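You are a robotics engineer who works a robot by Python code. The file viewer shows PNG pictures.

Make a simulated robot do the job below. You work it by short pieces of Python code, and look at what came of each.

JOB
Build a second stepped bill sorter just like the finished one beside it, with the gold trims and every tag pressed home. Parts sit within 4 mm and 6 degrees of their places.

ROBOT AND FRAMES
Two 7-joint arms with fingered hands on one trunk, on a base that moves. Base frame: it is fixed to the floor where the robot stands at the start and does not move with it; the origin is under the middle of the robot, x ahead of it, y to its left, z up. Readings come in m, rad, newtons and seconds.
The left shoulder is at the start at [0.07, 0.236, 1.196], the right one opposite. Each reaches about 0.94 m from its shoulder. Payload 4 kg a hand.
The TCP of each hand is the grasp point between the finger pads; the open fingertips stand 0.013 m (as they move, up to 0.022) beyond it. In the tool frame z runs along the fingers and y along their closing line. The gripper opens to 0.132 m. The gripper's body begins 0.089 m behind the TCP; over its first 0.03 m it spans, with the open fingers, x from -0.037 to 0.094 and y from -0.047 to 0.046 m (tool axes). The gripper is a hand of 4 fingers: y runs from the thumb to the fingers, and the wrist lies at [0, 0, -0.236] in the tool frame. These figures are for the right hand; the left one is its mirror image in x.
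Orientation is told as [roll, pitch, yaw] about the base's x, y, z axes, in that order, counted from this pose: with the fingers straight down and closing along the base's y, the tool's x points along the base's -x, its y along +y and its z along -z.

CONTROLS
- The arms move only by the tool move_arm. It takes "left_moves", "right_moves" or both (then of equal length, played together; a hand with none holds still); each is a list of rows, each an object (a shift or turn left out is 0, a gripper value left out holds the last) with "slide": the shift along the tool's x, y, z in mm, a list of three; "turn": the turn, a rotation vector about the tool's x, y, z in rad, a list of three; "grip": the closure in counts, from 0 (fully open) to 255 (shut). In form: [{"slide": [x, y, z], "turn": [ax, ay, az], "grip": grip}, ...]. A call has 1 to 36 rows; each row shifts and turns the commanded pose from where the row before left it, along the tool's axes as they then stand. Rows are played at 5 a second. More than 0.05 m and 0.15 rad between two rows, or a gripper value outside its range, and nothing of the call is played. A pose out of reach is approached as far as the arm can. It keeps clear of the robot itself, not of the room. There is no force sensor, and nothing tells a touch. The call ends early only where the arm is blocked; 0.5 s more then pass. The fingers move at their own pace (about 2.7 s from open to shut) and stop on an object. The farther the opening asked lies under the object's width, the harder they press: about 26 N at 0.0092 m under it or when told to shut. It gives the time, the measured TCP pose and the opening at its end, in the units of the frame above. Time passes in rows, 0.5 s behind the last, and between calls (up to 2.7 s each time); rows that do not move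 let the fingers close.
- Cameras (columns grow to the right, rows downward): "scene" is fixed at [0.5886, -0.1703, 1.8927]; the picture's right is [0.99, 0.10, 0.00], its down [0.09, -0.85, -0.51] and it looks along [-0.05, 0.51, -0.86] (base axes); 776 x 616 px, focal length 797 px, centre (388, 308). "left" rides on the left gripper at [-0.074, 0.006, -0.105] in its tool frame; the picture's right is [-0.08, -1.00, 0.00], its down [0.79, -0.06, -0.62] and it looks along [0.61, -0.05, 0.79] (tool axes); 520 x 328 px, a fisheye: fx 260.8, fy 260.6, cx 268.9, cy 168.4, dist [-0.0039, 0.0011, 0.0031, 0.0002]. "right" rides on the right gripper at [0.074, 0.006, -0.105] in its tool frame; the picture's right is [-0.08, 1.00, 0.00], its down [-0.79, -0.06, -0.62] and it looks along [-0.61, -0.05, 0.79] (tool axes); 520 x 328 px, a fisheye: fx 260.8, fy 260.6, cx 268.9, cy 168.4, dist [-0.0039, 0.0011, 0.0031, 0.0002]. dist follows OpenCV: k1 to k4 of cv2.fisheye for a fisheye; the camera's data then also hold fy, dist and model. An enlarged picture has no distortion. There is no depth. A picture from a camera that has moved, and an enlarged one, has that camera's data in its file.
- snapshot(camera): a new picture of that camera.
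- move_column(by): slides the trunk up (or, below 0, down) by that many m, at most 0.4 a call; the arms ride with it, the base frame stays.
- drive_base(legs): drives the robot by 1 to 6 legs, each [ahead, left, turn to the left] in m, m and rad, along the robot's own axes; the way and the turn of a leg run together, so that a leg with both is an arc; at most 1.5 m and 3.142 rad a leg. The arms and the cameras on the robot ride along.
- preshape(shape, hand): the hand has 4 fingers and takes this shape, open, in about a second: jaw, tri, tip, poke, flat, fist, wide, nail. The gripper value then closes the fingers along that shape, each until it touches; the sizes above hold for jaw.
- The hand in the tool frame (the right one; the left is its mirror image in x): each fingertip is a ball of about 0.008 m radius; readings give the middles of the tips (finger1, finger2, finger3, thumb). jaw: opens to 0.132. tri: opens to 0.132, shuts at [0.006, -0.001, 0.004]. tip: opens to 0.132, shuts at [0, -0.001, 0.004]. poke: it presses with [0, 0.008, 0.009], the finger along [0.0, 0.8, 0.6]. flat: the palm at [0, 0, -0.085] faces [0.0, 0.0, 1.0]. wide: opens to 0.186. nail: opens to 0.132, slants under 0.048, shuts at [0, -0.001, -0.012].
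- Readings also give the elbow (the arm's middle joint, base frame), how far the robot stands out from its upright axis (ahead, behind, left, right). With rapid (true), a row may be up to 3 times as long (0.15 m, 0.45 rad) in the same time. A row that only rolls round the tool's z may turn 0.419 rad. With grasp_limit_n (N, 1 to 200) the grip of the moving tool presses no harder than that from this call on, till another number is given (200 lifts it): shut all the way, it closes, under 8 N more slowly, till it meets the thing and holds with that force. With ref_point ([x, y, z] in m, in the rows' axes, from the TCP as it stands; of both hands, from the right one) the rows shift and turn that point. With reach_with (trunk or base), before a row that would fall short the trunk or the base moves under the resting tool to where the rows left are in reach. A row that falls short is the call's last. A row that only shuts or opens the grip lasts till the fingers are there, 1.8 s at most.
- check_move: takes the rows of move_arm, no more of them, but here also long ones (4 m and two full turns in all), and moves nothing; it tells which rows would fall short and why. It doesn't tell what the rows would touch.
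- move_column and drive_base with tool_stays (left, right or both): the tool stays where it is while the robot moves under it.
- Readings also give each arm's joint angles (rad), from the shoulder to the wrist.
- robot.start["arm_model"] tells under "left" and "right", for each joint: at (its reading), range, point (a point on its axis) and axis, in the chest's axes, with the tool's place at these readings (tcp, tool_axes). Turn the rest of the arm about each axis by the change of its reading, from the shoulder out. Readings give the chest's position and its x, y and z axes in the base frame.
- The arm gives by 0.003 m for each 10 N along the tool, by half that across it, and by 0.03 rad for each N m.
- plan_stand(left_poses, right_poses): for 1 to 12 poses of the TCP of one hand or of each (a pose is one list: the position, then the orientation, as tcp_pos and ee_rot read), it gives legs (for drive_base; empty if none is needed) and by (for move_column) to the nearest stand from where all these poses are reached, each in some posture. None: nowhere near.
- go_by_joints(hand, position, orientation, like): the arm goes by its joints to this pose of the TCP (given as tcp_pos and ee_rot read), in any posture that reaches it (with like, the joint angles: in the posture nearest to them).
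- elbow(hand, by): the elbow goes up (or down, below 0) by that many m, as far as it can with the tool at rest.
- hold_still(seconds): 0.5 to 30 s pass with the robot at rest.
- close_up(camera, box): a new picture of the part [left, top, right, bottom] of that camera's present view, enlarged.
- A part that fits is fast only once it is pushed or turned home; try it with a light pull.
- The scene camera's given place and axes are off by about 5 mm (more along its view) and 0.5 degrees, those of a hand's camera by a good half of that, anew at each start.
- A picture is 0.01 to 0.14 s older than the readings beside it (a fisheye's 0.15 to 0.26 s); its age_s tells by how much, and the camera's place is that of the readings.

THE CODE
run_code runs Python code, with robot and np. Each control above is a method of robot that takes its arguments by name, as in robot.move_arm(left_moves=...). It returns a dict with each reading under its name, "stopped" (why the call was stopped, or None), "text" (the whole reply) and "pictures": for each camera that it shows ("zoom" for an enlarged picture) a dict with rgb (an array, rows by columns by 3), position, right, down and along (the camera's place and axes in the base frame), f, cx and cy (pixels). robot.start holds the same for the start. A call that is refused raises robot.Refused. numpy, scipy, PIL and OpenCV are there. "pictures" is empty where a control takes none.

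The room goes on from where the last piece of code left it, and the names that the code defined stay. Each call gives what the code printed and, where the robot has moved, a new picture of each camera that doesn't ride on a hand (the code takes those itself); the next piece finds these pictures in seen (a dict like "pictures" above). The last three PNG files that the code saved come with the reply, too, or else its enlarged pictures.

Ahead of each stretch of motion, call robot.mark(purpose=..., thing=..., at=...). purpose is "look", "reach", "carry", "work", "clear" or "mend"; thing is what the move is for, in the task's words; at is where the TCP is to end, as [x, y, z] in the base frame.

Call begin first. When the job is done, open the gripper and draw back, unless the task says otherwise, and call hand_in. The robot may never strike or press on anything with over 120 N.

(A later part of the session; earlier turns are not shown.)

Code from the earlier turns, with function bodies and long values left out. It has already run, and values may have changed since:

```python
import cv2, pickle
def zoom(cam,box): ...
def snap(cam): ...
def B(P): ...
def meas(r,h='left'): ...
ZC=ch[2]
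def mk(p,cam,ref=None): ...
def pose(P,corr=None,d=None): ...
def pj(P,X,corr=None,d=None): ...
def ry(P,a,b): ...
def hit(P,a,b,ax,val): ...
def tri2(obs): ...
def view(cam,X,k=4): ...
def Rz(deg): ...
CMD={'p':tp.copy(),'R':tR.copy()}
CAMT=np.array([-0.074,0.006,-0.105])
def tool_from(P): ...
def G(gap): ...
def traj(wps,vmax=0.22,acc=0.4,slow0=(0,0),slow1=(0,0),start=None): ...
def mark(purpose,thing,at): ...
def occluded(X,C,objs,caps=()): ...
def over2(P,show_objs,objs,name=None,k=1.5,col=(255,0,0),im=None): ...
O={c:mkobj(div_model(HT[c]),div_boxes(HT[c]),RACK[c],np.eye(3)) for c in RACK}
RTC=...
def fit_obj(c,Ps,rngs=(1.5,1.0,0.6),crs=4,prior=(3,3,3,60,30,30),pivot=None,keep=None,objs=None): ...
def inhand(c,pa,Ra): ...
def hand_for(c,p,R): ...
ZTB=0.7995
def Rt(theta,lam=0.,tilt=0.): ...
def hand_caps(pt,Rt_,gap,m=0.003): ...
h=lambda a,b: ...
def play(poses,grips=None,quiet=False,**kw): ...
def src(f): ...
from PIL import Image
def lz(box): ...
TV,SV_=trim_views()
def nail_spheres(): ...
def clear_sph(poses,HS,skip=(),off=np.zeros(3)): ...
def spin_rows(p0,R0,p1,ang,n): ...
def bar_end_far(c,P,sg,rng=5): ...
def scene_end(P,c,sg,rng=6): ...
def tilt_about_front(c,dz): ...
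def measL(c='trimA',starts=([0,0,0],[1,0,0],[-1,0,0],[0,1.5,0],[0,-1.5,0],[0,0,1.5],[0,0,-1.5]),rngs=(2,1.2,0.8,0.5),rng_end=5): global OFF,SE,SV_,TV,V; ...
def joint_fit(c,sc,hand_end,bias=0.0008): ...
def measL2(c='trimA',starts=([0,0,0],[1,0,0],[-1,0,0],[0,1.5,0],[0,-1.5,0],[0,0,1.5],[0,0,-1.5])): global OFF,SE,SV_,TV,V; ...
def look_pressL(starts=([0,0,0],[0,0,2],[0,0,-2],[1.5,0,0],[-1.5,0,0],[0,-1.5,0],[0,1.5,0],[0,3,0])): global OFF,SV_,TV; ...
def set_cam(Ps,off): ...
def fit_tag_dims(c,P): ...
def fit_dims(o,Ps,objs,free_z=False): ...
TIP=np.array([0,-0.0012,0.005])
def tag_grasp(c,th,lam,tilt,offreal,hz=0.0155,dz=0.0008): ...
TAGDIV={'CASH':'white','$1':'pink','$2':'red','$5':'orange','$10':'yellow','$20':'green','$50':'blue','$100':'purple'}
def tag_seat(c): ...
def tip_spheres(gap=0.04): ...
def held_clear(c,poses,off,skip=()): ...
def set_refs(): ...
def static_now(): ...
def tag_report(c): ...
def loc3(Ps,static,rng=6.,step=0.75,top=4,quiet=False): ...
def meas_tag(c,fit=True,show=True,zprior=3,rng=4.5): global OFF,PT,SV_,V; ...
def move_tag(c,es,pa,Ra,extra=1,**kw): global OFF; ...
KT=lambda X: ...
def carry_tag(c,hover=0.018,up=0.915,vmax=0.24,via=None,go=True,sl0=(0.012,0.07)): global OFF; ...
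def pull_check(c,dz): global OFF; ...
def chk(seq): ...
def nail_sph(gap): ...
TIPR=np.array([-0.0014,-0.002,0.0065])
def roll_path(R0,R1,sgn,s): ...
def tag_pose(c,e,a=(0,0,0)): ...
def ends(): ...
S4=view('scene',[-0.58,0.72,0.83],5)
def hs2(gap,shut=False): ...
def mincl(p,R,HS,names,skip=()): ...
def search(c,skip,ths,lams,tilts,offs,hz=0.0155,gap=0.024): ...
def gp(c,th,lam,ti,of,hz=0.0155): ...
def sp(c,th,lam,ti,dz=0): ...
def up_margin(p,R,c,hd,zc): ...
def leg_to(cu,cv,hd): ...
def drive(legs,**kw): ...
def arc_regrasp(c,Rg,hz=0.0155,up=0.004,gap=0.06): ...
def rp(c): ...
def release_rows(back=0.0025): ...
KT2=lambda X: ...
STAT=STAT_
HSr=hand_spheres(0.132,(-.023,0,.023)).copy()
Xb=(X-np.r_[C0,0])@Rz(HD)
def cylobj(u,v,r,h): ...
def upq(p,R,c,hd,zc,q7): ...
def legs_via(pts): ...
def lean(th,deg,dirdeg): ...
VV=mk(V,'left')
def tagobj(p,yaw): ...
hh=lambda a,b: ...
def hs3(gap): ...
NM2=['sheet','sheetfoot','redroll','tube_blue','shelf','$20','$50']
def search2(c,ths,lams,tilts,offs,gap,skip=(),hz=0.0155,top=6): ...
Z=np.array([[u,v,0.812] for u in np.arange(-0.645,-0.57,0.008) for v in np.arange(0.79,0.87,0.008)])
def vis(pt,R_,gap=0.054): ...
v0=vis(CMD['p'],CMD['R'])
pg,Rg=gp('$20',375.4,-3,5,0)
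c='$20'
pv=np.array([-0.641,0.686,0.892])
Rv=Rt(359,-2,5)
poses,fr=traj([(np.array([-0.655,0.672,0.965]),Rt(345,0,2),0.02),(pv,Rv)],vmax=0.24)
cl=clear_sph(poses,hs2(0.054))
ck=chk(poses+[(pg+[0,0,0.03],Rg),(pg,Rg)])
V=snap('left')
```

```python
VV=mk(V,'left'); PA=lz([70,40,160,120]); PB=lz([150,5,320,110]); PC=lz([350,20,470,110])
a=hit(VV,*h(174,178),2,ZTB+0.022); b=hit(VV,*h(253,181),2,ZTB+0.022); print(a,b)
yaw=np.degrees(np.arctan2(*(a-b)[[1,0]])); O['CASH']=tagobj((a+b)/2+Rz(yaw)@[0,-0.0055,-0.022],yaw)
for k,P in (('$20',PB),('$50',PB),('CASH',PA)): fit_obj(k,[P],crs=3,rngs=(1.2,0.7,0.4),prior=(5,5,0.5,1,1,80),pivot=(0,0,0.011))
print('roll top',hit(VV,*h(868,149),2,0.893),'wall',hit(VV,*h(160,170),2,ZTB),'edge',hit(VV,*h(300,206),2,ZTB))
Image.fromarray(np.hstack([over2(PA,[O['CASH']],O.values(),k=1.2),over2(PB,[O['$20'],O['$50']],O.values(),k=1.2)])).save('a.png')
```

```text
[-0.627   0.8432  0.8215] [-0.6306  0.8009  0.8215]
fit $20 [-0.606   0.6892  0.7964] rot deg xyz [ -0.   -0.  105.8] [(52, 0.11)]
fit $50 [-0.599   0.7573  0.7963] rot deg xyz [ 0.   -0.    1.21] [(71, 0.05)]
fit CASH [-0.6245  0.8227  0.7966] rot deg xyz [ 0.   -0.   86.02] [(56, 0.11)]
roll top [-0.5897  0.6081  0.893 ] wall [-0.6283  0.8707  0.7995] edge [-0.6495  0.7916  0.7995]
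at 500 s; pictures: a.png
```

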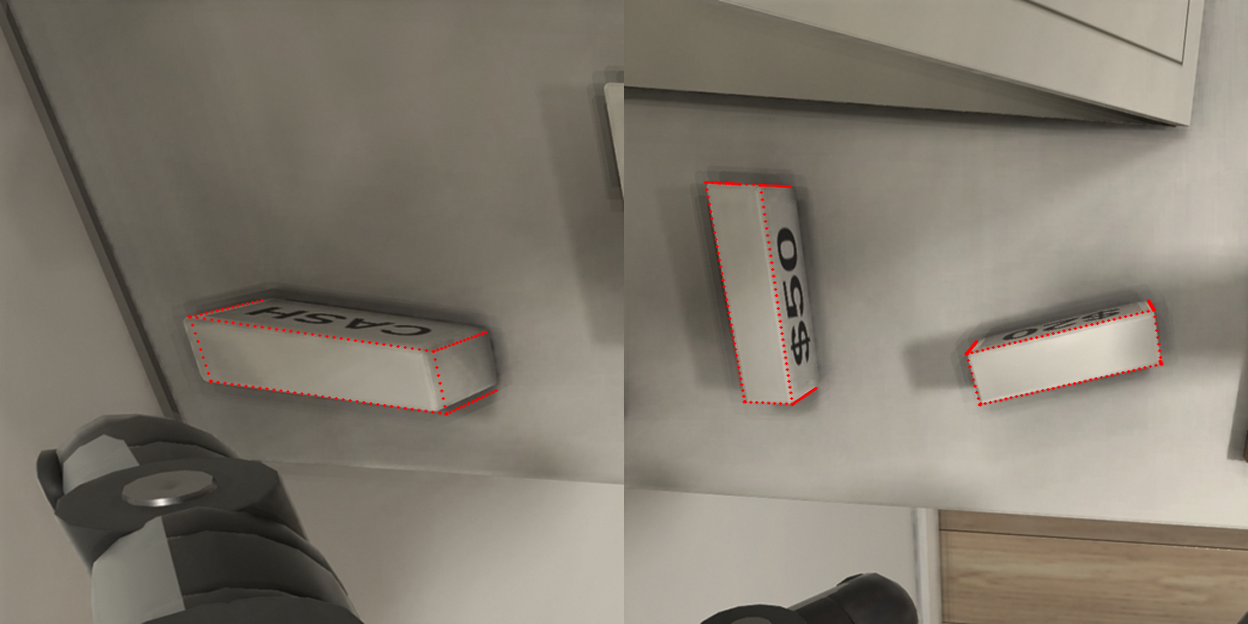

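```python
for k in ('$20','$50','CASH'): O[k]['p'][2]=ZTB
O['redroll']['p'][:2]=[-0.5905,0.605]; NM2.append('CASH')
search2('$20',(-90,),(-5,-3,-1.5,0),(5,),(0,),0.051,top=4)
off=np.array([-0.0012,-0.001,0.0047])
Rg=Rt(375.8,-2,5); pin=O[c]['p']+[0,0,0.0155]; pg=pin-Rg@TIPR-off; eff=off+Rg@(TIPR-TIP)
ph=pg+[-0.003,0.001,0.022]
poses,fr=traj([(ph+[-0.01,0,0.02],Rg,0.012),(ph,Rg)],vmax=0.15,slow1=(0.012,0.06))
cl=clear_sph(poses,hs2(0.052),off=eff); ck=chk(poses+[(pg,Rg)]); print(len(poses),cl,ck,clear_sph([(ph,Rg),(pg,Rg)],hs2(0.052),off=eff))
assert ck.startswith('every') and min(cl.values(),default=9)>4
g=G(0.052)
r=play(poses+[poses[-1]]*2,[g]*(len(poses)+2))
V=snap('left'); PT=lz([215,70,335,190]); pa,Ra=set_cam([PT],off); PT['caps']=[]
fit_obj(c,[PT],crs=3,rngs=(1.2,0.7,0.4),prior=(4,4,3,3,3,40),pivot=(0,0,0.015)); e=rp(c)
Image.fromarray(np.hstack([cv2.resize(V['rgb'],None,fx=1.5,fy=1.5)[:490],over2(PT,[O[c]],O.values(),k=490/PT['rgb'].shape[0])[:490]])).save('a.png')
```

```text
1.1 15.8 -5 5 0 {'sheet': 16, 'redroll': 5, 'shelf': 13, '$50': 1, 'CASH': 15}
   1.0 15.8 0 5 0 {'sheet': 7, 'redroll': 8, 'shelf': 15, '$50': 1, 'CASH': 7}
   0.9 15.8 -1.5 5 0 {'sheet': 10, 'redroll': 7, 'shelf': 15, '$50': 1, 'CASH': 9}
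   0.8 15.8 -3 5 0 {'sheet': 12, 'redroll': 6, 'shelf': 14, '$50': 1, 'CASH': 12}
6 {'redroll': 7.9, '$20': 9.8} every row is in reach {'shelf': 6.3, 'sheet': 10.5, 'redroll': 6.4, '$20': 2.8, '$50': 11.3, 'CASH': 10.3}
t 501.8 stop None tcp [-0.6096  0.6913  0.8417] dev mm [ 0.6 -1.1  3. ] rot dev deg [-0.29 -0.01 -0.15] gap 0.0518 q [ 1.46  1.58 -2.4   1.41 -0.55  0.15  2.55]
fit $20 [-0.6081  0.6892  0.7983] rot deg xyz [  0.    -0.   105.72] [(67, 0.05)]
real pinch in tag [ 0.7  1.1 38.9]
at 502 s; pictures: scene, a.png
```

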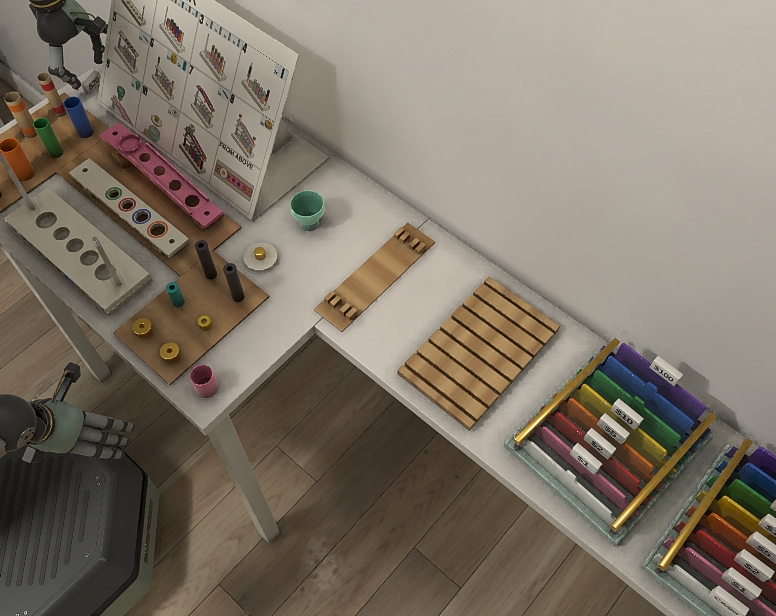

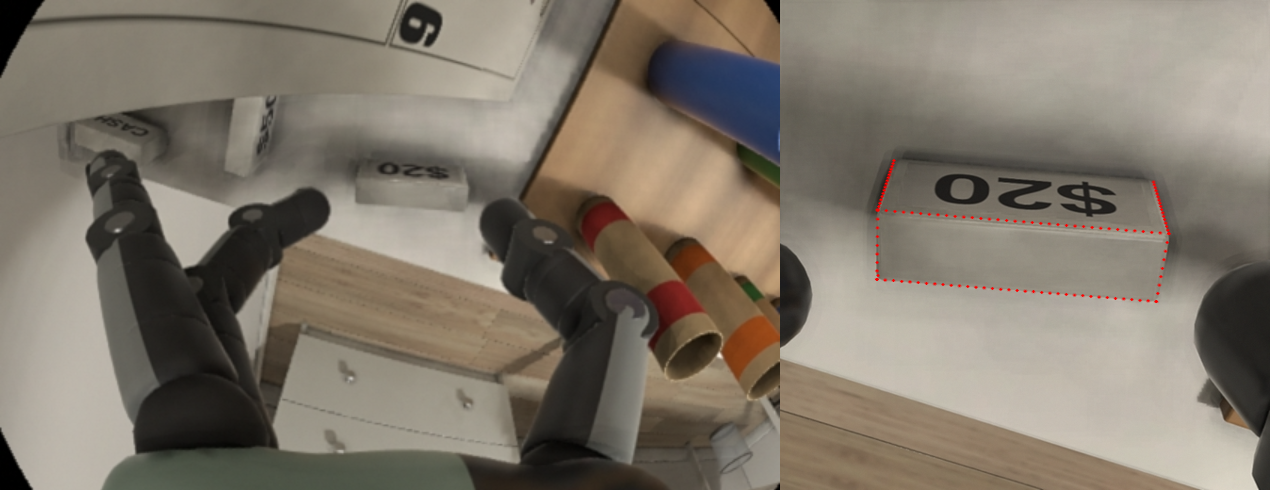

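```python
S7=mk(zoom('scene',[10,10,140,113]),'scene',snap('scene')); PK=lz([370,140,500,270]); PK['d']=PT['d']
HS=hs2(0.052); X=(HS[:,:3]+TIPR-TIP)@Ra.T+pa
im=S7['rgb'].copy(); im2=PK['rgb'].copy()
for i in (23,29,30):
    q=pj(S7,X[i]); rr=S7['f']*HS[i,3]/np.linalg.norm(X[i]-S7['C']); cv2.circle(im,tuple(int(v) for v in q),int(rr),(0,255,0),1)
    q=pj(PK,X[i]); rr=PK['f']*HS[i,3]/np.linalg.norm(X[i]-pose(PK)[0]); cv2.circle(im2,tuple(int(v) for v in q),int(rr),(0,255,0),1)
for a in np.linspace(0,6.28,40):
    for z in (0.8935,0.86):
        Y=np.array([-0.5905+0.011*np.cos(a),0.605+0.011*np.sin(a),z])
        cv2.circle(im,tuple(int(v) for v in pj(S7,Y)),1,(255,0,0),-1); cv2.circle(im2,tuple(int(v) for v in pj(PK,Y)),1,(255,0,0),-1)
Image.fromarray(np.hstack([im[:520],im2[:520]])).save('a.png')
```

```text
at 502 s; pictures: a.png
```

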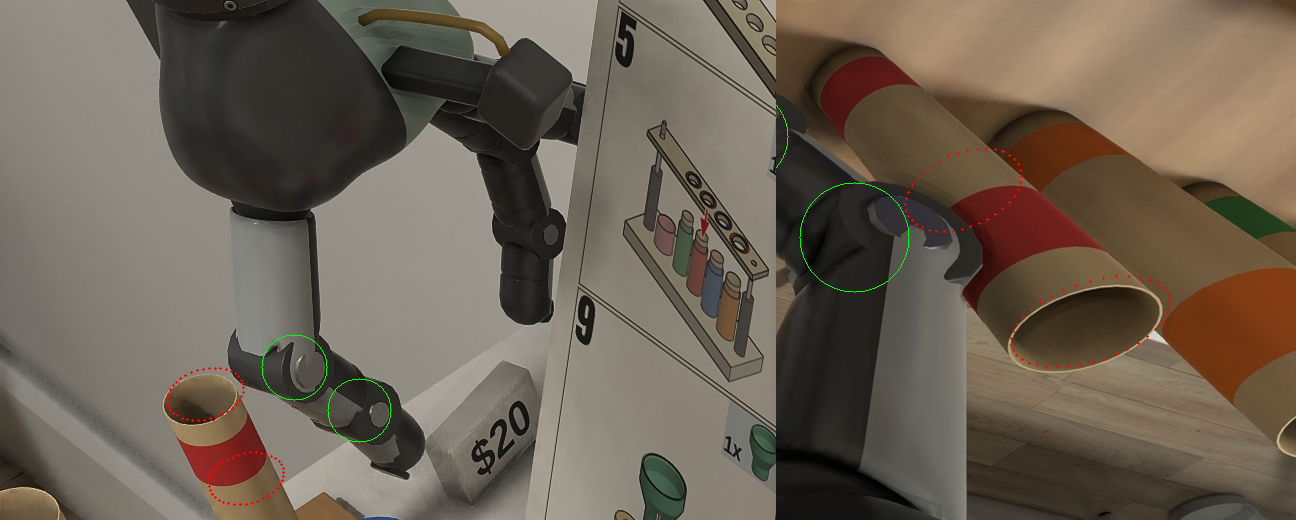

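```python
print('roll top before',hit(S4,53,335,2,0.893),'now',hit(S7,200,399,2,0.893))
Xk,res=tri2([(S7,309,369),(PK,912-776,221)]); print('knuckle cap',Xk,res,'tool',Ra.T@(Xk-pa))
Xr,res=tri2([(S7,200,399),(PK,1085-776,328)]); print('roll top',Xr,res,'tool',Ra.T@(Xr-pa))
X1=hit(PK,912-776,221,2,Xk[2]); 
# knuckle cap assumed 11 mm toward the camera side of the finger plane
C_,d_=ry(PK,912-776,221); Ct,dt=Ra.T@(C_-pa),Ra.T@d_
for xs in (-0.011,-0.0125,-0.014): print(xs,Ct+dt*(xs-Ct[0])/dt[0])
C_,d_=ry(PK,982-776,262); Ct,dt=Ra.T@(C_-pa),Ra.T@d_; print('rim',Ct+dt*(-0.0125-Ct[0])/dt[0])
Xr2=hit(PK,1085-776,328,2,0.8935-0.001); print(Xr2,Ra.T@(Xr2-pa))
S8=view('scene',[-0.595,0.615,0.885],8); Image.fromarray(S8['rgb']).save('a.png')
```

```text
roll top before [-0.5906  0.6029  0.893 ] now [-0.591   0.6031  0.893 ]
knuckle cap [-0.5873  0.6358  0.8845] [0.2, 0.2] tool [-0.0119 -0.0584 -0.0416]
roll top [-0.5917  0.6033  0.8925] [0.1, 0.1] tool [ 0.0004 -0.0882 -0.0516]
-0.011 [-0.011  -0.0592 -0.041 ]
-0.0125 [-0.0125 -0.0577 -0.0425]
-0.014 [-0.014  -0.0561 -0.044 ]
rim [-0.0125 -0.0642 -0.0503]
[-0.5918  0.6032  0.8925] [ 0.0005 -0.0882 -0.0516]
at 502 s; pictures: a.png
```

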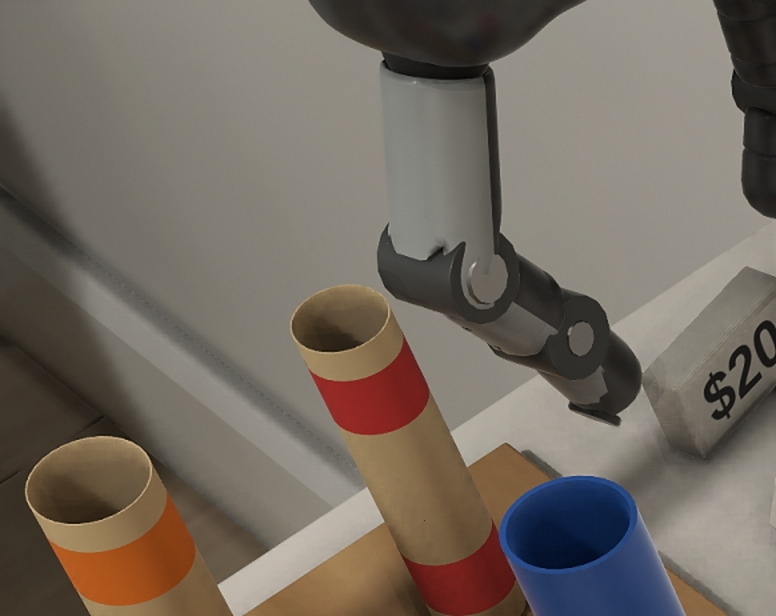

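```python
pg=CMD['p']+O[c]['R']@(np.array([0.3,0,15.3])-e)*1e-3
poses,fr=traj([(pg,Rg)],vmax=0.06)
r=play(poses+[poses[-1]]*2,[g]*(len(poses)+2))
V=snap('left'); PT=lz([215,85,335,205]); pa,Ra=set_cam([PT],off); PT['caps']=[]
fit_obj(c,[PT],crs=3,rngs=(1.2,0.7,0.4),prior=(3,3,3,3,3,30),pivot=(0,0,0.015)); e=rp(c)
Image.fromarray(np.hstack([cv2.resize(V['rgb'],None,fx=1.5,fy=1.5)[:490],over2(PT,[O[c]],O.values(),k=490/PT['rgb'].shape[0])[:490]])).save('a.png')
```

```text
t 502.8 stop None tcp [-0.6086  0.6889  0.817 ] dev mm [ 0.4 -3.4  1.9] rot dev deg [-0.32  0.1  -0.26] gap 0.0518 q [ 1.37  1.5  -2.44  1.36 -0.42  0.18  2.62]
fit $20 [-0.6072  0.6904  0.7993] rot deg xyz [  0.01  -0.   105.7 ] [(70, 0.05)]
real pinch in tag [-0.3  1.1 14.3]
at 503 s; pictures: scene, a.png
```

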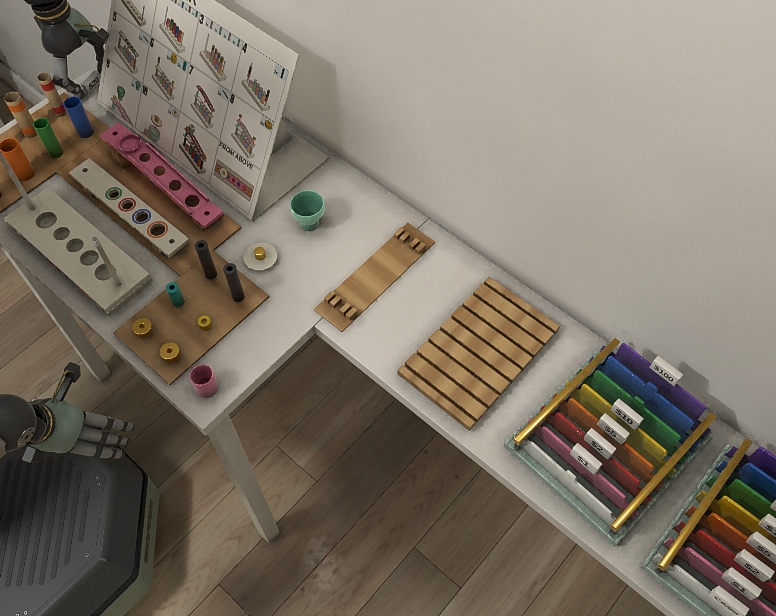

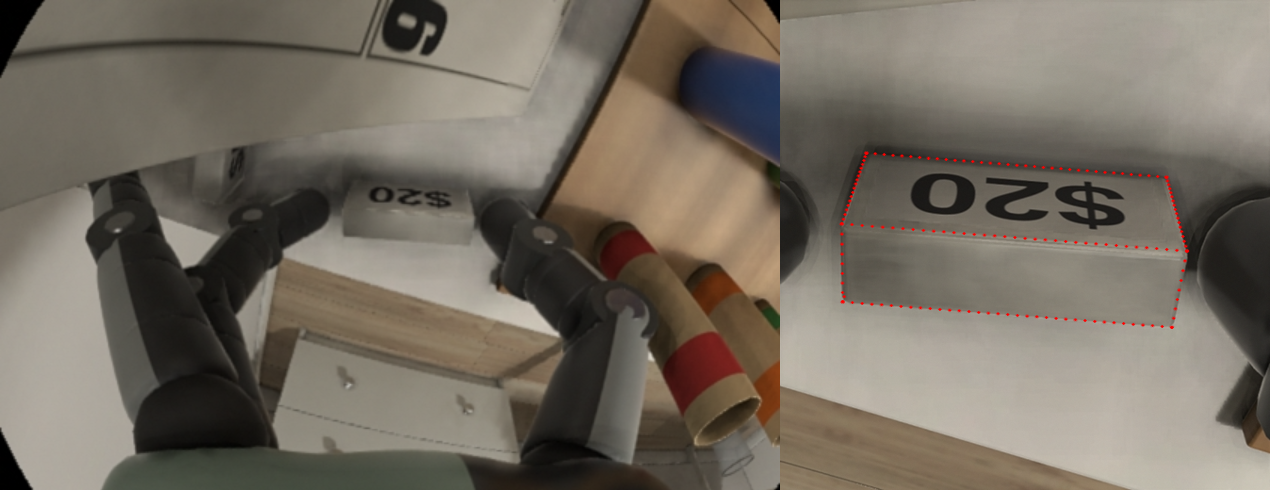

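```python
p1=CMD['p']+O[c]['R']@[0,-0.0008,0.001]
rows=[(p1,Rg)]+[(p1+[0,0,0.0001*i],Rg) for i in range(1,6)]
up=[(p1+np.array([-0.0005*k,0.0003*k,z]),Rg) for k,z in ((0,0.005),(1,0.014),(3,0.026),(5,0.036),(5,0.036))]
mark('carry','$20 tag',hand_for('$10',*tag_seat('$20'))[0])
r=play(rows+up,[g]+[255]*10,grasp_limit_n=24); print(r['left_fingertips'])
V=snap('left'); PT=lz([215,85,335,205]); pa,Ra=set_cam([PT],off); PT['caps']=[]
O[c]['p']=pa+Ra@TIPR-O[c]['R']@[0,0,0.015]
fit_obj(c,[PT],crs=4,rngs=(1.2,0.7,0.4),prior=(3,3,3,40,30,30),pivot=(0,0,0.015),keep=KT); inhand(c,pa,Ra); rp(c)
Image.fromarray(np.hstack([cv2.resize(V['rgb'],None,fx=1.5,fy=1.5)[:490],over2(PT,[O[c]],O.values(),k=490/PT['rgb'].shape[0])[:490]])).save('a.png')
```

```text
t 506.3 stop None tcp [-0.6117  0.6914  0.8545] dev mm [-1.  -2.7  2.4] rot dev deg [-0.29 -0.01 -0.26] gap 0.0376 q [ 1.38  1.61 -2.27  1.44 -0.6   0.13  2.52]
[[-0.023, 0.083, 0.0021], [-0.0002, 0.026, 0.0041], [0.0232, 0.0778, 0.0036], [0.0003, -0.0263, 0.0036]]
fit $20 [-0.6104  0.6923  0.8358] rot deg xyz [  0.68   0.05 105.53] [(64, 0.03)]
pinch in part [ 0.6  1.4 16.7] rel rot [ -3.57   4.   -90.33]
real pinch in tag [-1.1 -0.2 14.7]
at 506 s; pictures: scene, a.png
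```

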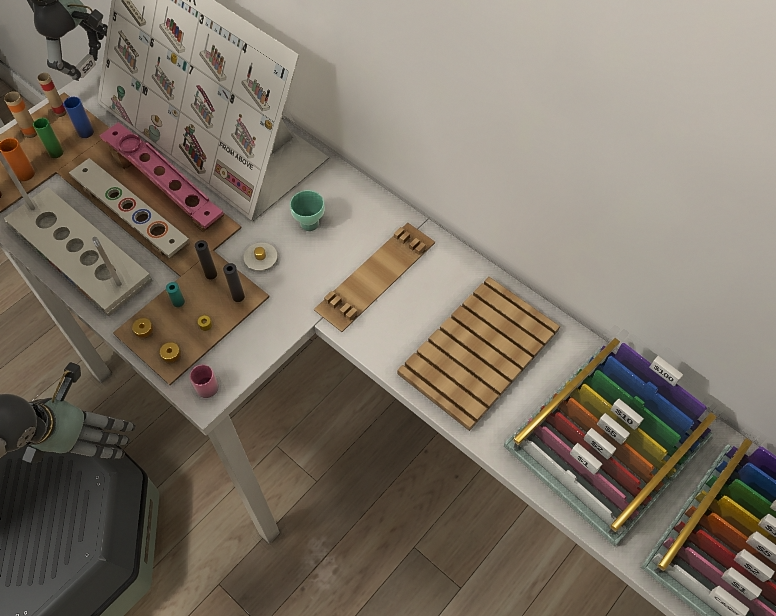

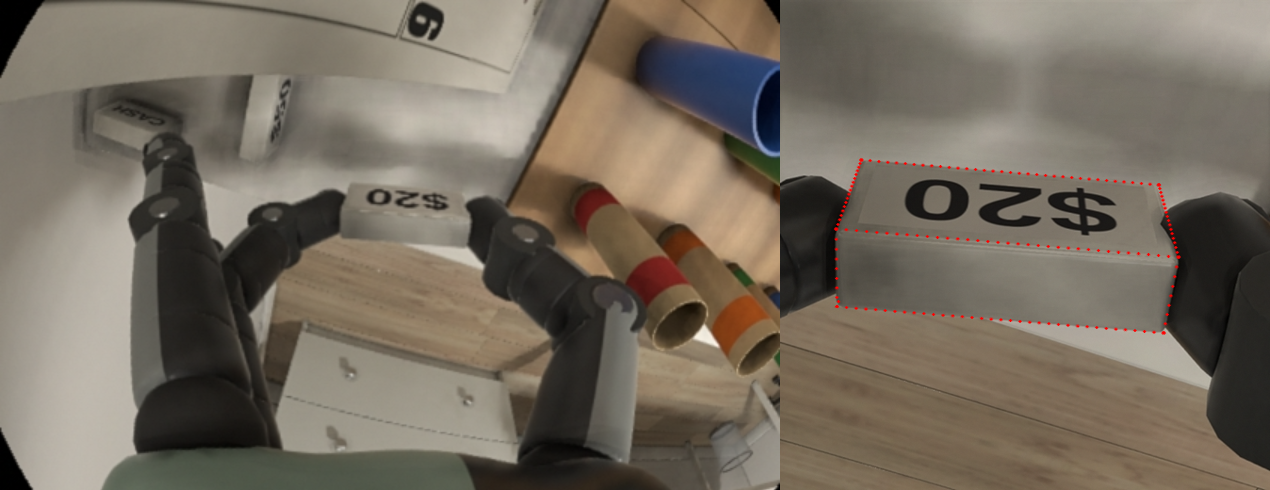

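```python
p0,R0=CMD['p'].copy(),CMD['R']
pe=np.array([-0.53,0.585,0.99]); Re=Rt(290,-2,5)
poses,fr=traj([(p0+[-0.012,-0.002,0.075],R0,0.03),(np.array([-0.61,0.64,0.975]),Rt(345,-2,5),0.04),(pe,Re)],vmax=0.24)
cl=clear_sph(poses,hs3(0.04),skip=[c],off=eff); ck=chk(poses); print(len(poses),cl,held_clear(c,poses,off),ck)
assert ck.startswith('every') and min(cl.values(),default=9)>6
r=play(poses)
for st in ((0.48,0.09,45),(0.52,0.09,45),(0.45,0.12,45),(0.42,0.06,45)):
    print(st,upq(*sp('$20',266,-2,5),st[:2],st[2],ZC,1.0),'\n   blue',upq(*sp('$50',266,-2,-8),st[:2],st[2],ZC,1.0)[:2],'white',upq(*sp('CASH',266,-2,0),st[:2],st[2],ZC,1.0)[:2],'rack',upq(np.array([0.29,0.7,0.83]),Rt(311,0,-10),st[:2],st[2],ZC,2.0)[:2])
```

```text
15 {'sheet': 11.0, 'redroll': 11.7} {} every row is in reach
t 509.8 stop None tcp [-0.5315  0.585   0.9934] dev mm [-1.5 -0.   3.4] rot dev deg [-0.53  0.17 -0.01] gap 0.0376 q [ 1.24  1.87 -1.67  2.02 -1.16  0.01  1.27]
(0.48, 0.09, 45) (True, 0.36, [1.32, 0.94, -1.83, 1.19, -1.1, 0.12, 0.99], [0.33, 0.64, 1.33]) 
   blue (True, 0.42) white (True, 0.41) rack (True, 0.66)
(0.52, 0.09, 45) (True, 0.36, [1.29, 1.04, -1.8, 1.25, -1.1, 0.1, 0.95], [0.34, 0.64, 1.34]) 
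   blue (True, 0.43) white (True, 0.43) rack (True, 0.78)
(0.45, 0.12, 45) (True, 0.37, [1.33, 0.91, -1.84, 1.29, -1.1, 0.08, 1.1], [0.31, 0.67, 1.33]) 
   blue (True, 0.4) white (True, 0.4) rack (True, 0.61)
(0.42, 0.06, 45) (True, 0.35, [1.34, 0.7, -1.91, 0.85, -1.11, 0.27, 0.94], [0.36, 0.61, 1.33]) 
   blue (True, 0.4) white (True, 0.4) rack (True, 0.52)
at 510 s; pictures: scene
```

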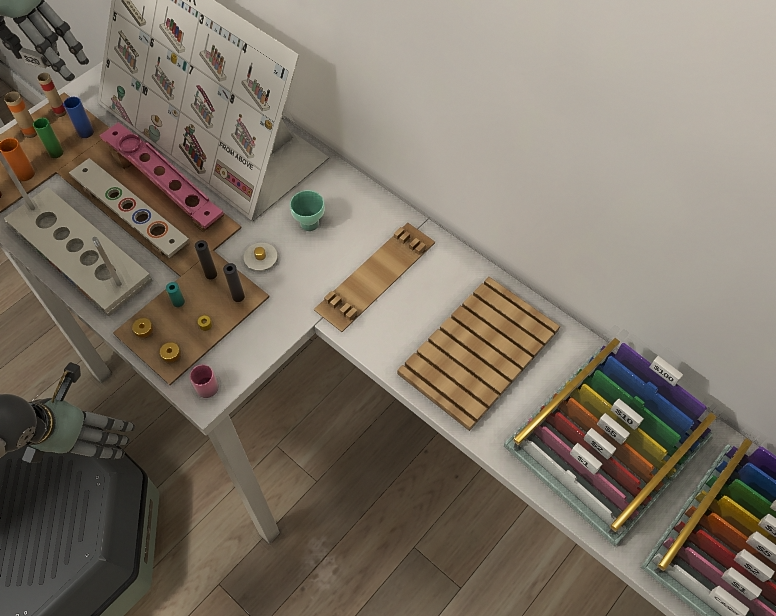

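```python
print('right hand max u',((Xb@Rz(45).T)[:,0]+HSr[:,3]).max())
L=legs_via([(0.28,0.024,45),(0.47,0.10,45)])
r=drive(L); print(B(np.array(r['left_elbow'])))
pm_,Rm_=meas(r); CMD['p']=pm_-np.array([-0.0005,-0.0005,0.002])
OFFS=np.array([0.0,0.0025,0.004])
O[c]['R']=Rz(0)
pt,R_=tag_seat(c); cands=[hand_for(c,pt+[0,0,0.018],R_@Rz(a)) for a in (0,180)]
ph,Rh=[x for x in cands if x[1][0,1]>0][0]; ph=ph-OFFS; print(ph,Rh)
poses,fr=traj([(ph+[-0.02,-0.008,0.045],Rh,0.03),(ph,Rh)],vmax=0.24,slow1=(0.015,0.06))
cl=clear_sph(poses,hs3(0.04),skip=[c],off=OFFS); ck=chk(poses+[(ph-[0,0,0.026],Rh)]); print(len(poses),cl,held_clear(c,poses,OFFS),ck)
```

```text
right hand max u 0.2974492769793693
stopped None
stand [0.474 0.097] 45.6 1.4017
tcp [0.2668 0.6572 0.9918] dev [2.5 1.7 1.8] [-0.26  0.08  0.23]
[0.0575 0.4985 1.419 ]
[0.537  0.7759 0.9056] [[ 0.0701  0.9974  0.0227]
 [ 0.9921 -0.0674 -0.1055]
 [-0.1037  0.0298 -0.9942]]
11 {} {'green': 8.7} every row is in reach
at 515 s; pictures: scene
```

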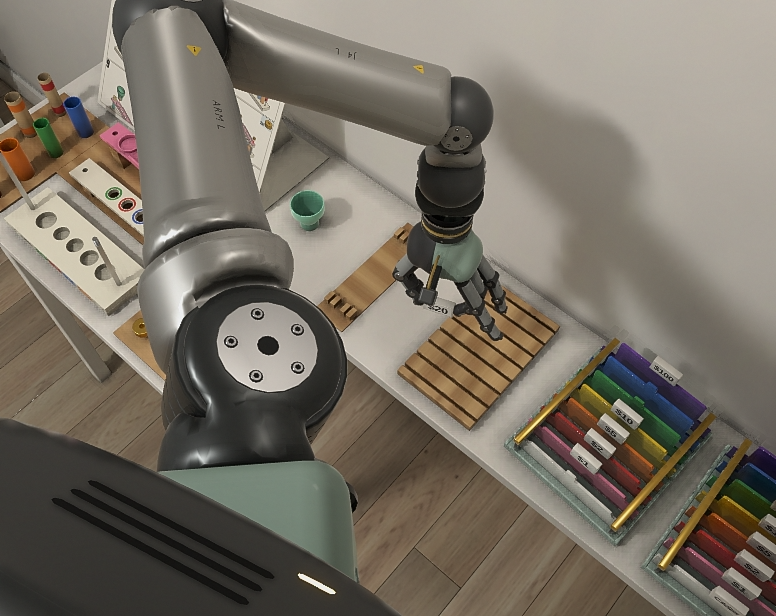

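```python
r=play(poses+[poses[-1]]*2); OFF=OFFS.copy(); print(B(np.array(r['left_elbow'])))
pa,Ra=meas_tag(c,rng=6); print(OFF)
```

```text
t 517.7 stop None tcp [0.5361 0.7766 0.9079] dev mm [-0.9  0.7  2.3] rot dev deg [-0.47 -0.08  0.13] gap 0.0376 q [ 1.27  0.94 -1.66  1.22 -1.23  0.05  0.98]
[0.314  0.6505 1.3304]
loc [(623, [-0.4, 4.0, 3.2]), (611, [-0.4, 4.0, 3.1]), (528, [-0.9, 4.0, 3.2]), (484, [1.9, 3.8, 3.2])] n 1049 med 0.13 deg [-0.63 -0.04 -0.01]
fit $20 [0.5358 0.7776 0.888 ] rot deg xyz [-1.18 -0.12 -4.18] [(68, 0.03)]
pinch in part [ 0.5  1.5 16.4] rel rot [  6.72   0.15 -90.14]
$20 rel. seat mm [-0.45  1.   17.46] deg [-0.78 -0.12 -0.04]
[-0.0004  0.004   0.0032]
at 518 s; pictures: scene, a.png
```

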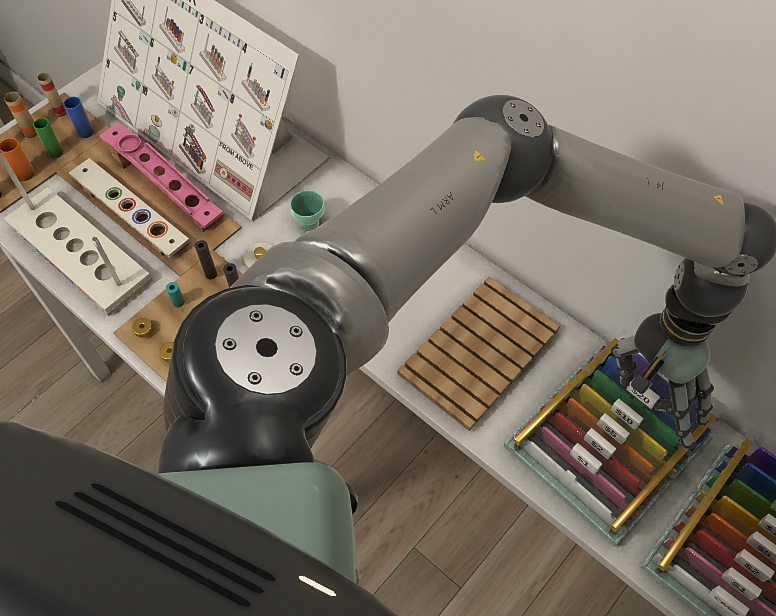

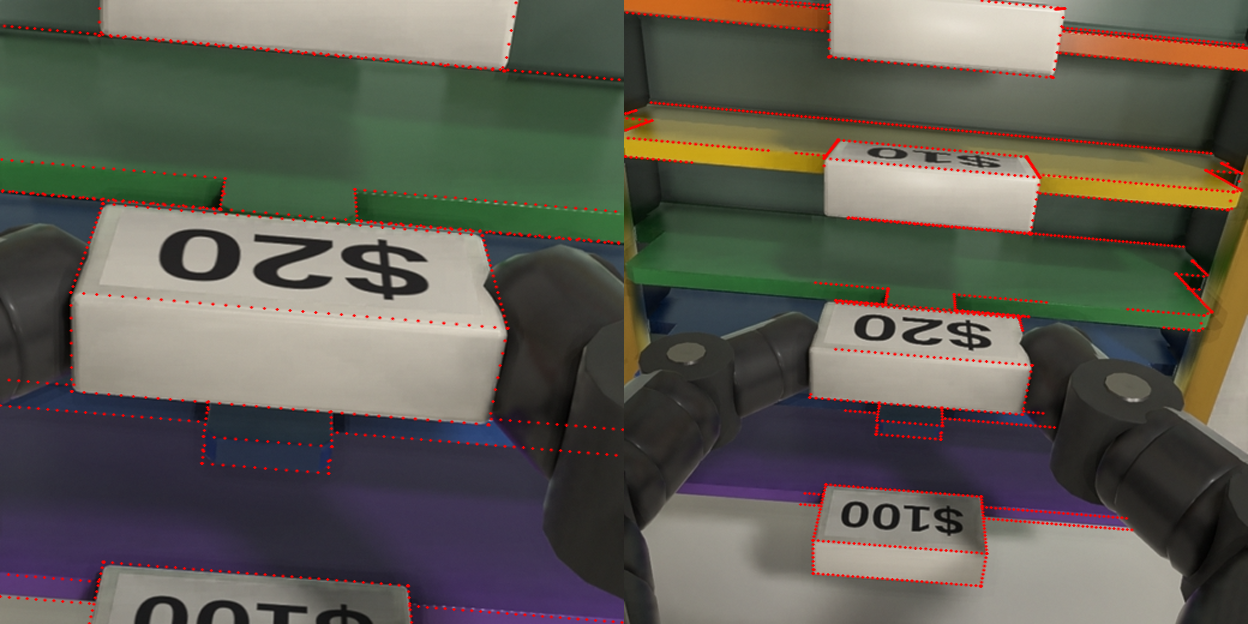

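```python
r=move_tag(c,[(0,0.3,15),(0,0.2,12.2)],pa,Ra,extra=2)
pa,Ra=meas_tag(c,rng=3); print(OFF)
```

```text
clear {}
t 518.5 stop None tcp [0.5352 0.7748 0.9024] dev mm [-2.2  0.1  2. ] rot dev deg [-0.27  0.07 -0.05] gap 0.0376 q [ 1.26  0.94 -1.66  1.24 -1.21  0.03  1.  ]
loc [(585, [-0.6, 4.1, 2.7]), (585, [-0.6, 4.1, 2.7]), (458, [-1.4, 4.2, 2.6]), (450, [1.0, 4.0, 2.6])] n 1076 med 0.15 deg [-0.36  0.19 -0.05]
fit $20 [0.5359 0.7768 0.8823] rot deg xyz [-0.25  0.21 -4.19] [(70, 0.03)]
pinch in part [ 0.5  1.6 16.3] rel rot [  5.41   0.82 -90.18]
$20 rel. seat mm [-0.27  0.25 11.79] deg [ 0.15  0.21 -0.05]
[-0.0006  0.0041  0.0027]
at 519 s; pictures: scene, a.png
```

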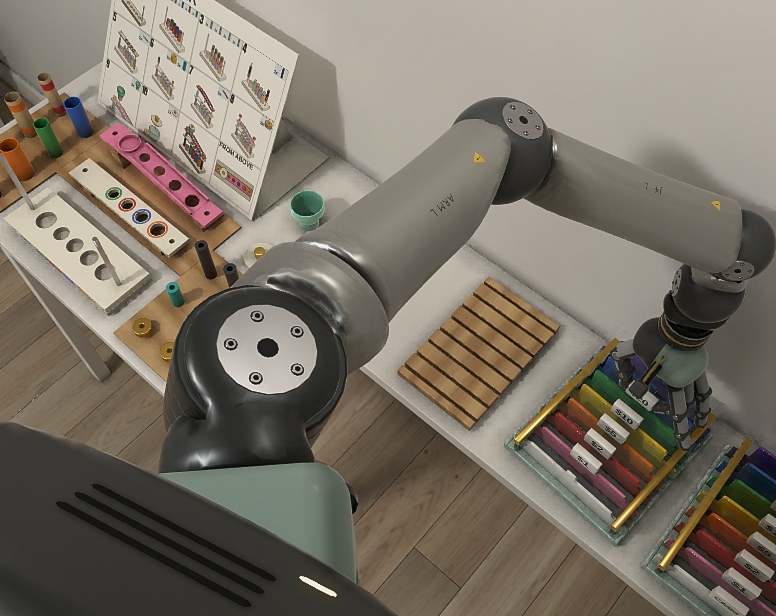

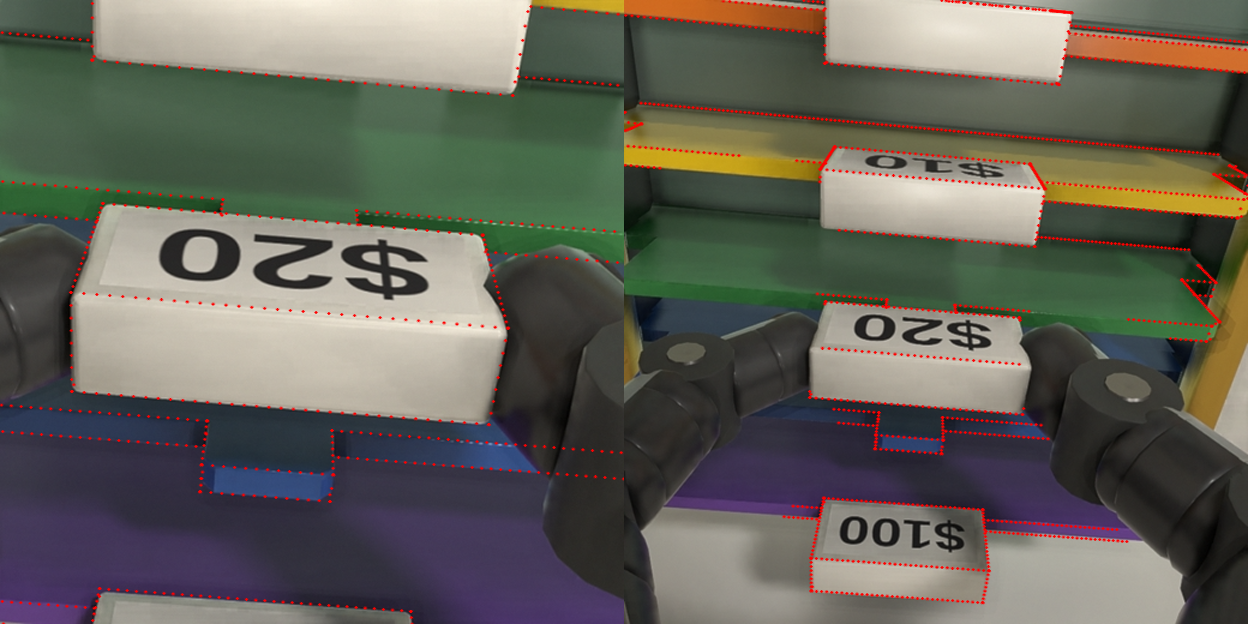

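```python
mark('work','$20 tag onto the green tab',hand_for(c,*tag_pose(c,(0,0,0)))[0]-OFF)
r=move_tag(c,[(0,0.2,10.3),(0,0.2,8.5),(0,0.2,6.5)],pa,Ra,extra=2)
pa,Ra=meas_tag(c,rng=4.5); print(OFF)
```

```text
clear {}
t 519.6 stop None tcp [0.5361 0.7745 0.8973] dev mm [-1.5 -0.2  2.2] rot dev deg [-0.1   0.27 -0.11] gap 0.0376 q [ 1.25  0.93 -1.66  1.23 -1.2   0.03  0.99]
loc [(555, [-1.5, 4.1, 2.9]), (408, [-2.8, 4.2, 2.8]), (408, [0.8, 3.9, 2.9]), (380, [-4.8, 4.3, 2.9])] n 1035 med 0.15 deg [-0.25  0.31 -0.13]
fit $20 [0.5353 0.7768 0.8773] rot deg xyz [-0.33  0.15 -4.24] [(72, 0.03)]
pinch in part [ 0.4  1.5 16.3] rel rot [  5.51   0.8  -90.2 ]
$20 rel. seat mm [-0.81  0.17  6.82] deg [ 0.07  0.15 -0.1 ]
[-0.0015  0.0041  0.0029]
at 520 s; pictures: scene, a.png
```

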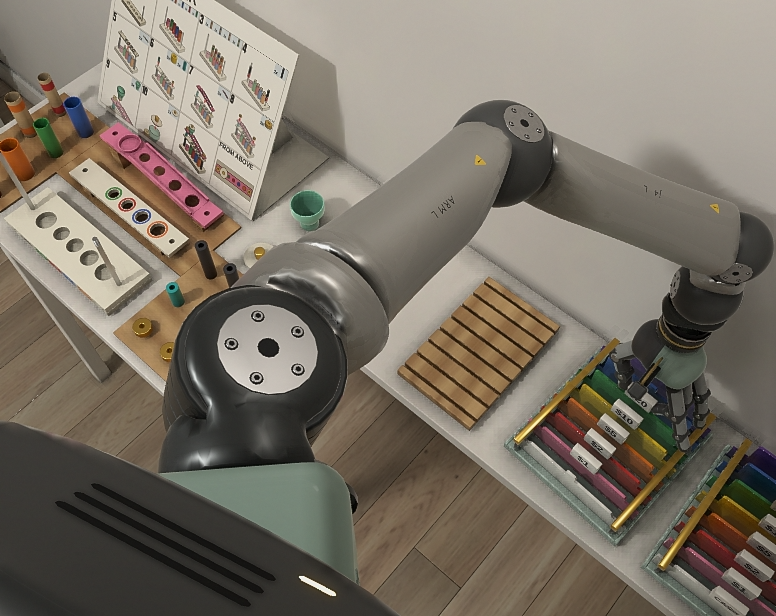

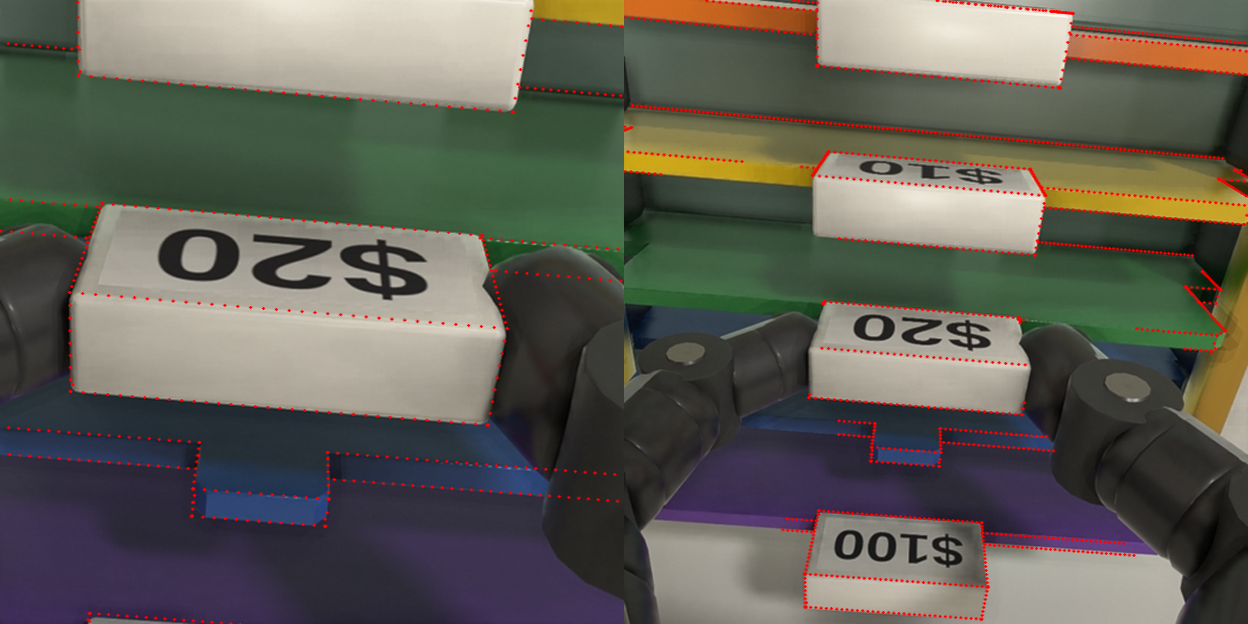

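```python
OFF0=OFF.copy()
r=move_tag(c,[(-0.2,0.2,4),(-0.1,0.2,1),(-0.1,0.2,-2),(-0.1,0.2,-5),(-0.1,0.2,-7.8)],pa,Ra,extra=2)
OFF=OFF0+[0,0,0.006]
pa,Ra=meas_tag(c,rng=4.5); print(OFF)
```

```text
clear {'green': 0.1}
t 521.1 stop None tcp [0.5366 0.7742 0.8883] dev mm [-1.7 -0.4  7.8] rot dev deg [-0.33  0.09  0.45] gap 0.038 q [ 1.23  0.92 -1.66  1.19 -1.18  0.04  0.98]
loc [(532, [-1.9, 4.3, 9.4]), (526, [-1.9, 4.3, 9.3]), (398, [-0.4, 4.2, 9.4]), (392, [-4.2, 4.5, 9.4])] n 1006 med 0.15 deg [-0.48  0.15  0.38]
fit $20 [0.5358 0.7771 0.8703] rot deg xyz [ 0.11 -0.02 -3.77] [(74, 0.04)]
pinch in part [ 0.3  1.4 15.1] rel rot [  6.01   1.58 -90.3 ]
$20 rel. seat mm [-0.42  0.56 -0.16] deg [ 0.51 -0.02  0.37]
[-0.0019  0.0043  0.0094]
at 521 s; pictures: scene, a.png
```

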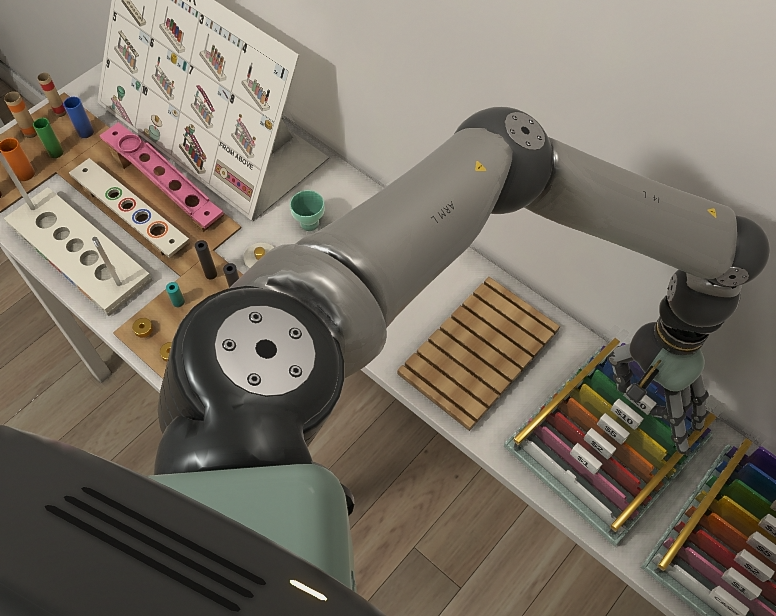

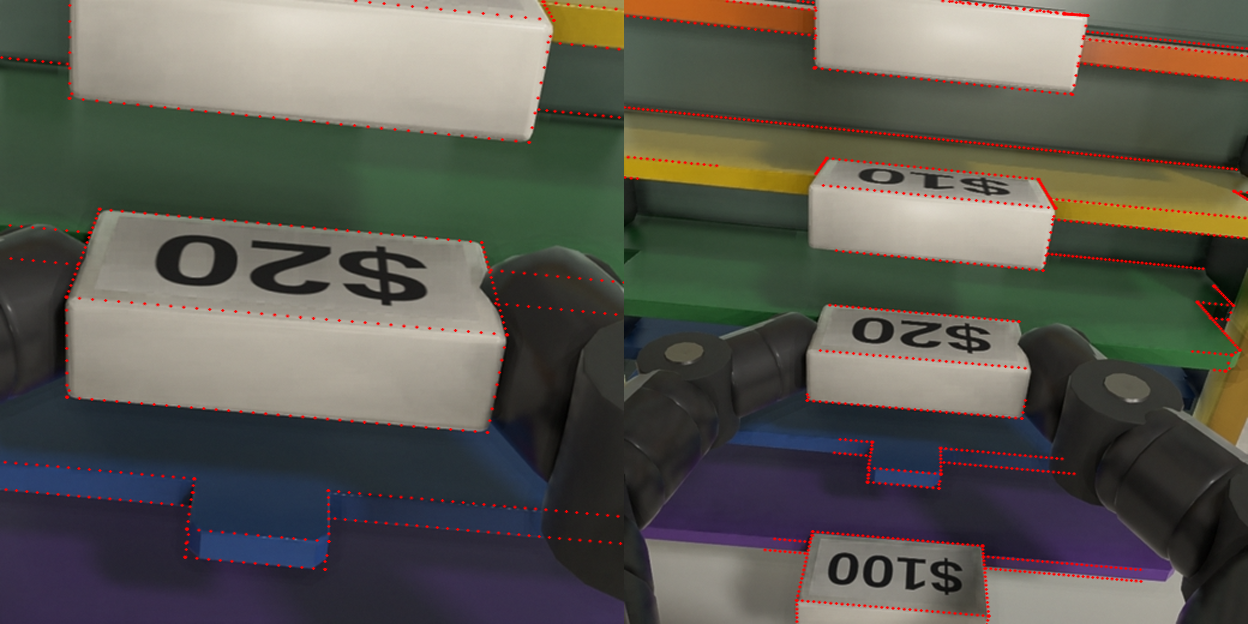

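```python
def pull2(c,dz,dv=0.):
    global OFF,STAT
    A0=zoom('left',[150,100,400,200])['rgb']
    p0,R0=CMD['p'].copy(),CMD['R']
    mark('work',c+' tag (light pull check)',p0+[0,0,dz])
    r=play([(p0+np.array([0,dv,z]),R0) for z in (dz*0.4,dz*0.75,dz,dz,dz)])
    OFF=OFF0+[0,0,-0.001]; A1=zoom('left',[150,100,400,200])['rgb']
    d=TAGDIV[c]; S_=STAT; STAT=[k for k in S_ if k!=d]
    try: pa,Ra=meas_tag(c,rng=4.5,show=False)
    finally: STAT=S_
    print('OFF',OFF,'unloaded',OFF0); pk=(O[d]['p'].copy(),O[d]['R'].copy())
    for P in SV_+[PT]: P['caps']=hand_caps(*tool_from(P),0.04,0.002)
    try:
        O[d]['p']=pk[0]+[0,0,0.001]
        fit_obj(d,SV_+[PT],rngs=(1.3,0.9,0.5),crs=0,prior=(0.3,0.2,3,10,3,3),pivot=(0,0,0.005),keep=lambda X:X[:,2]>0.02)
        print('divider moved',(O[d]['p']-pk[0])*1e3); tag_report(c)
    finally: O[d]['p'],O[d]['R']=pk
    n=A0.shape[0]; Image.fromarray(np.vstack([cv2.resize(a[n//4:3*n//4],None,fx=2.2,fy=2.2)[:400] for a in (A0,A1)])).save('a.png')
    return pa,Ra
pa,Ra=pull2(c,0.011)
```

```text
t 522.2 stop None tcp [0.5356 0.774  0.8924] dev mm [-2.6 -0.6  0.9] rot dev deg [-0.5   0.1   0.28] gap 0.0379 q [ 1.24  0.93 -1.66  1.21 -1.2   0.04  0.99]
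loc [(515, [-1.8, 3.6, 1.7]), (506, [-1.8, 3.6, 1.8]), (402, [-0.3, 3.5, 1.7]), (399, [-3.9, 3.8, 1.7])] n 957 med 0.15 deg [-0.63  0.14  0.27]
fit $20 [0.536  0.7763 0.8725] rot deg xyz [ 0.62  0.03 -3.85] [(75, 0.02)]
pinch in part [ 0.1  1.6 16.2] rel rot [  6.14   2.1  -90.27]
$20 rel. seat mm [-0.1  -0.19  2.01] deg [1.02 0.03 0.29]
OFF [-0.0018  0.0036  0.0017] unloaded [-0.0015  0.0041  0.0029]
fit green [0.536  0.776  0.8041] rot deg xyz [-0.25 -0.02 -4.11] [(16, 0.11), (21, 0.08)]
divider moved [-0.0695 -0.0178  1.6039]
$20 rel. seat mm [-0.01  0.03  0.41] deg [0.86 0.05 0.25]
at 522 s; pictures: scene, a.png
```

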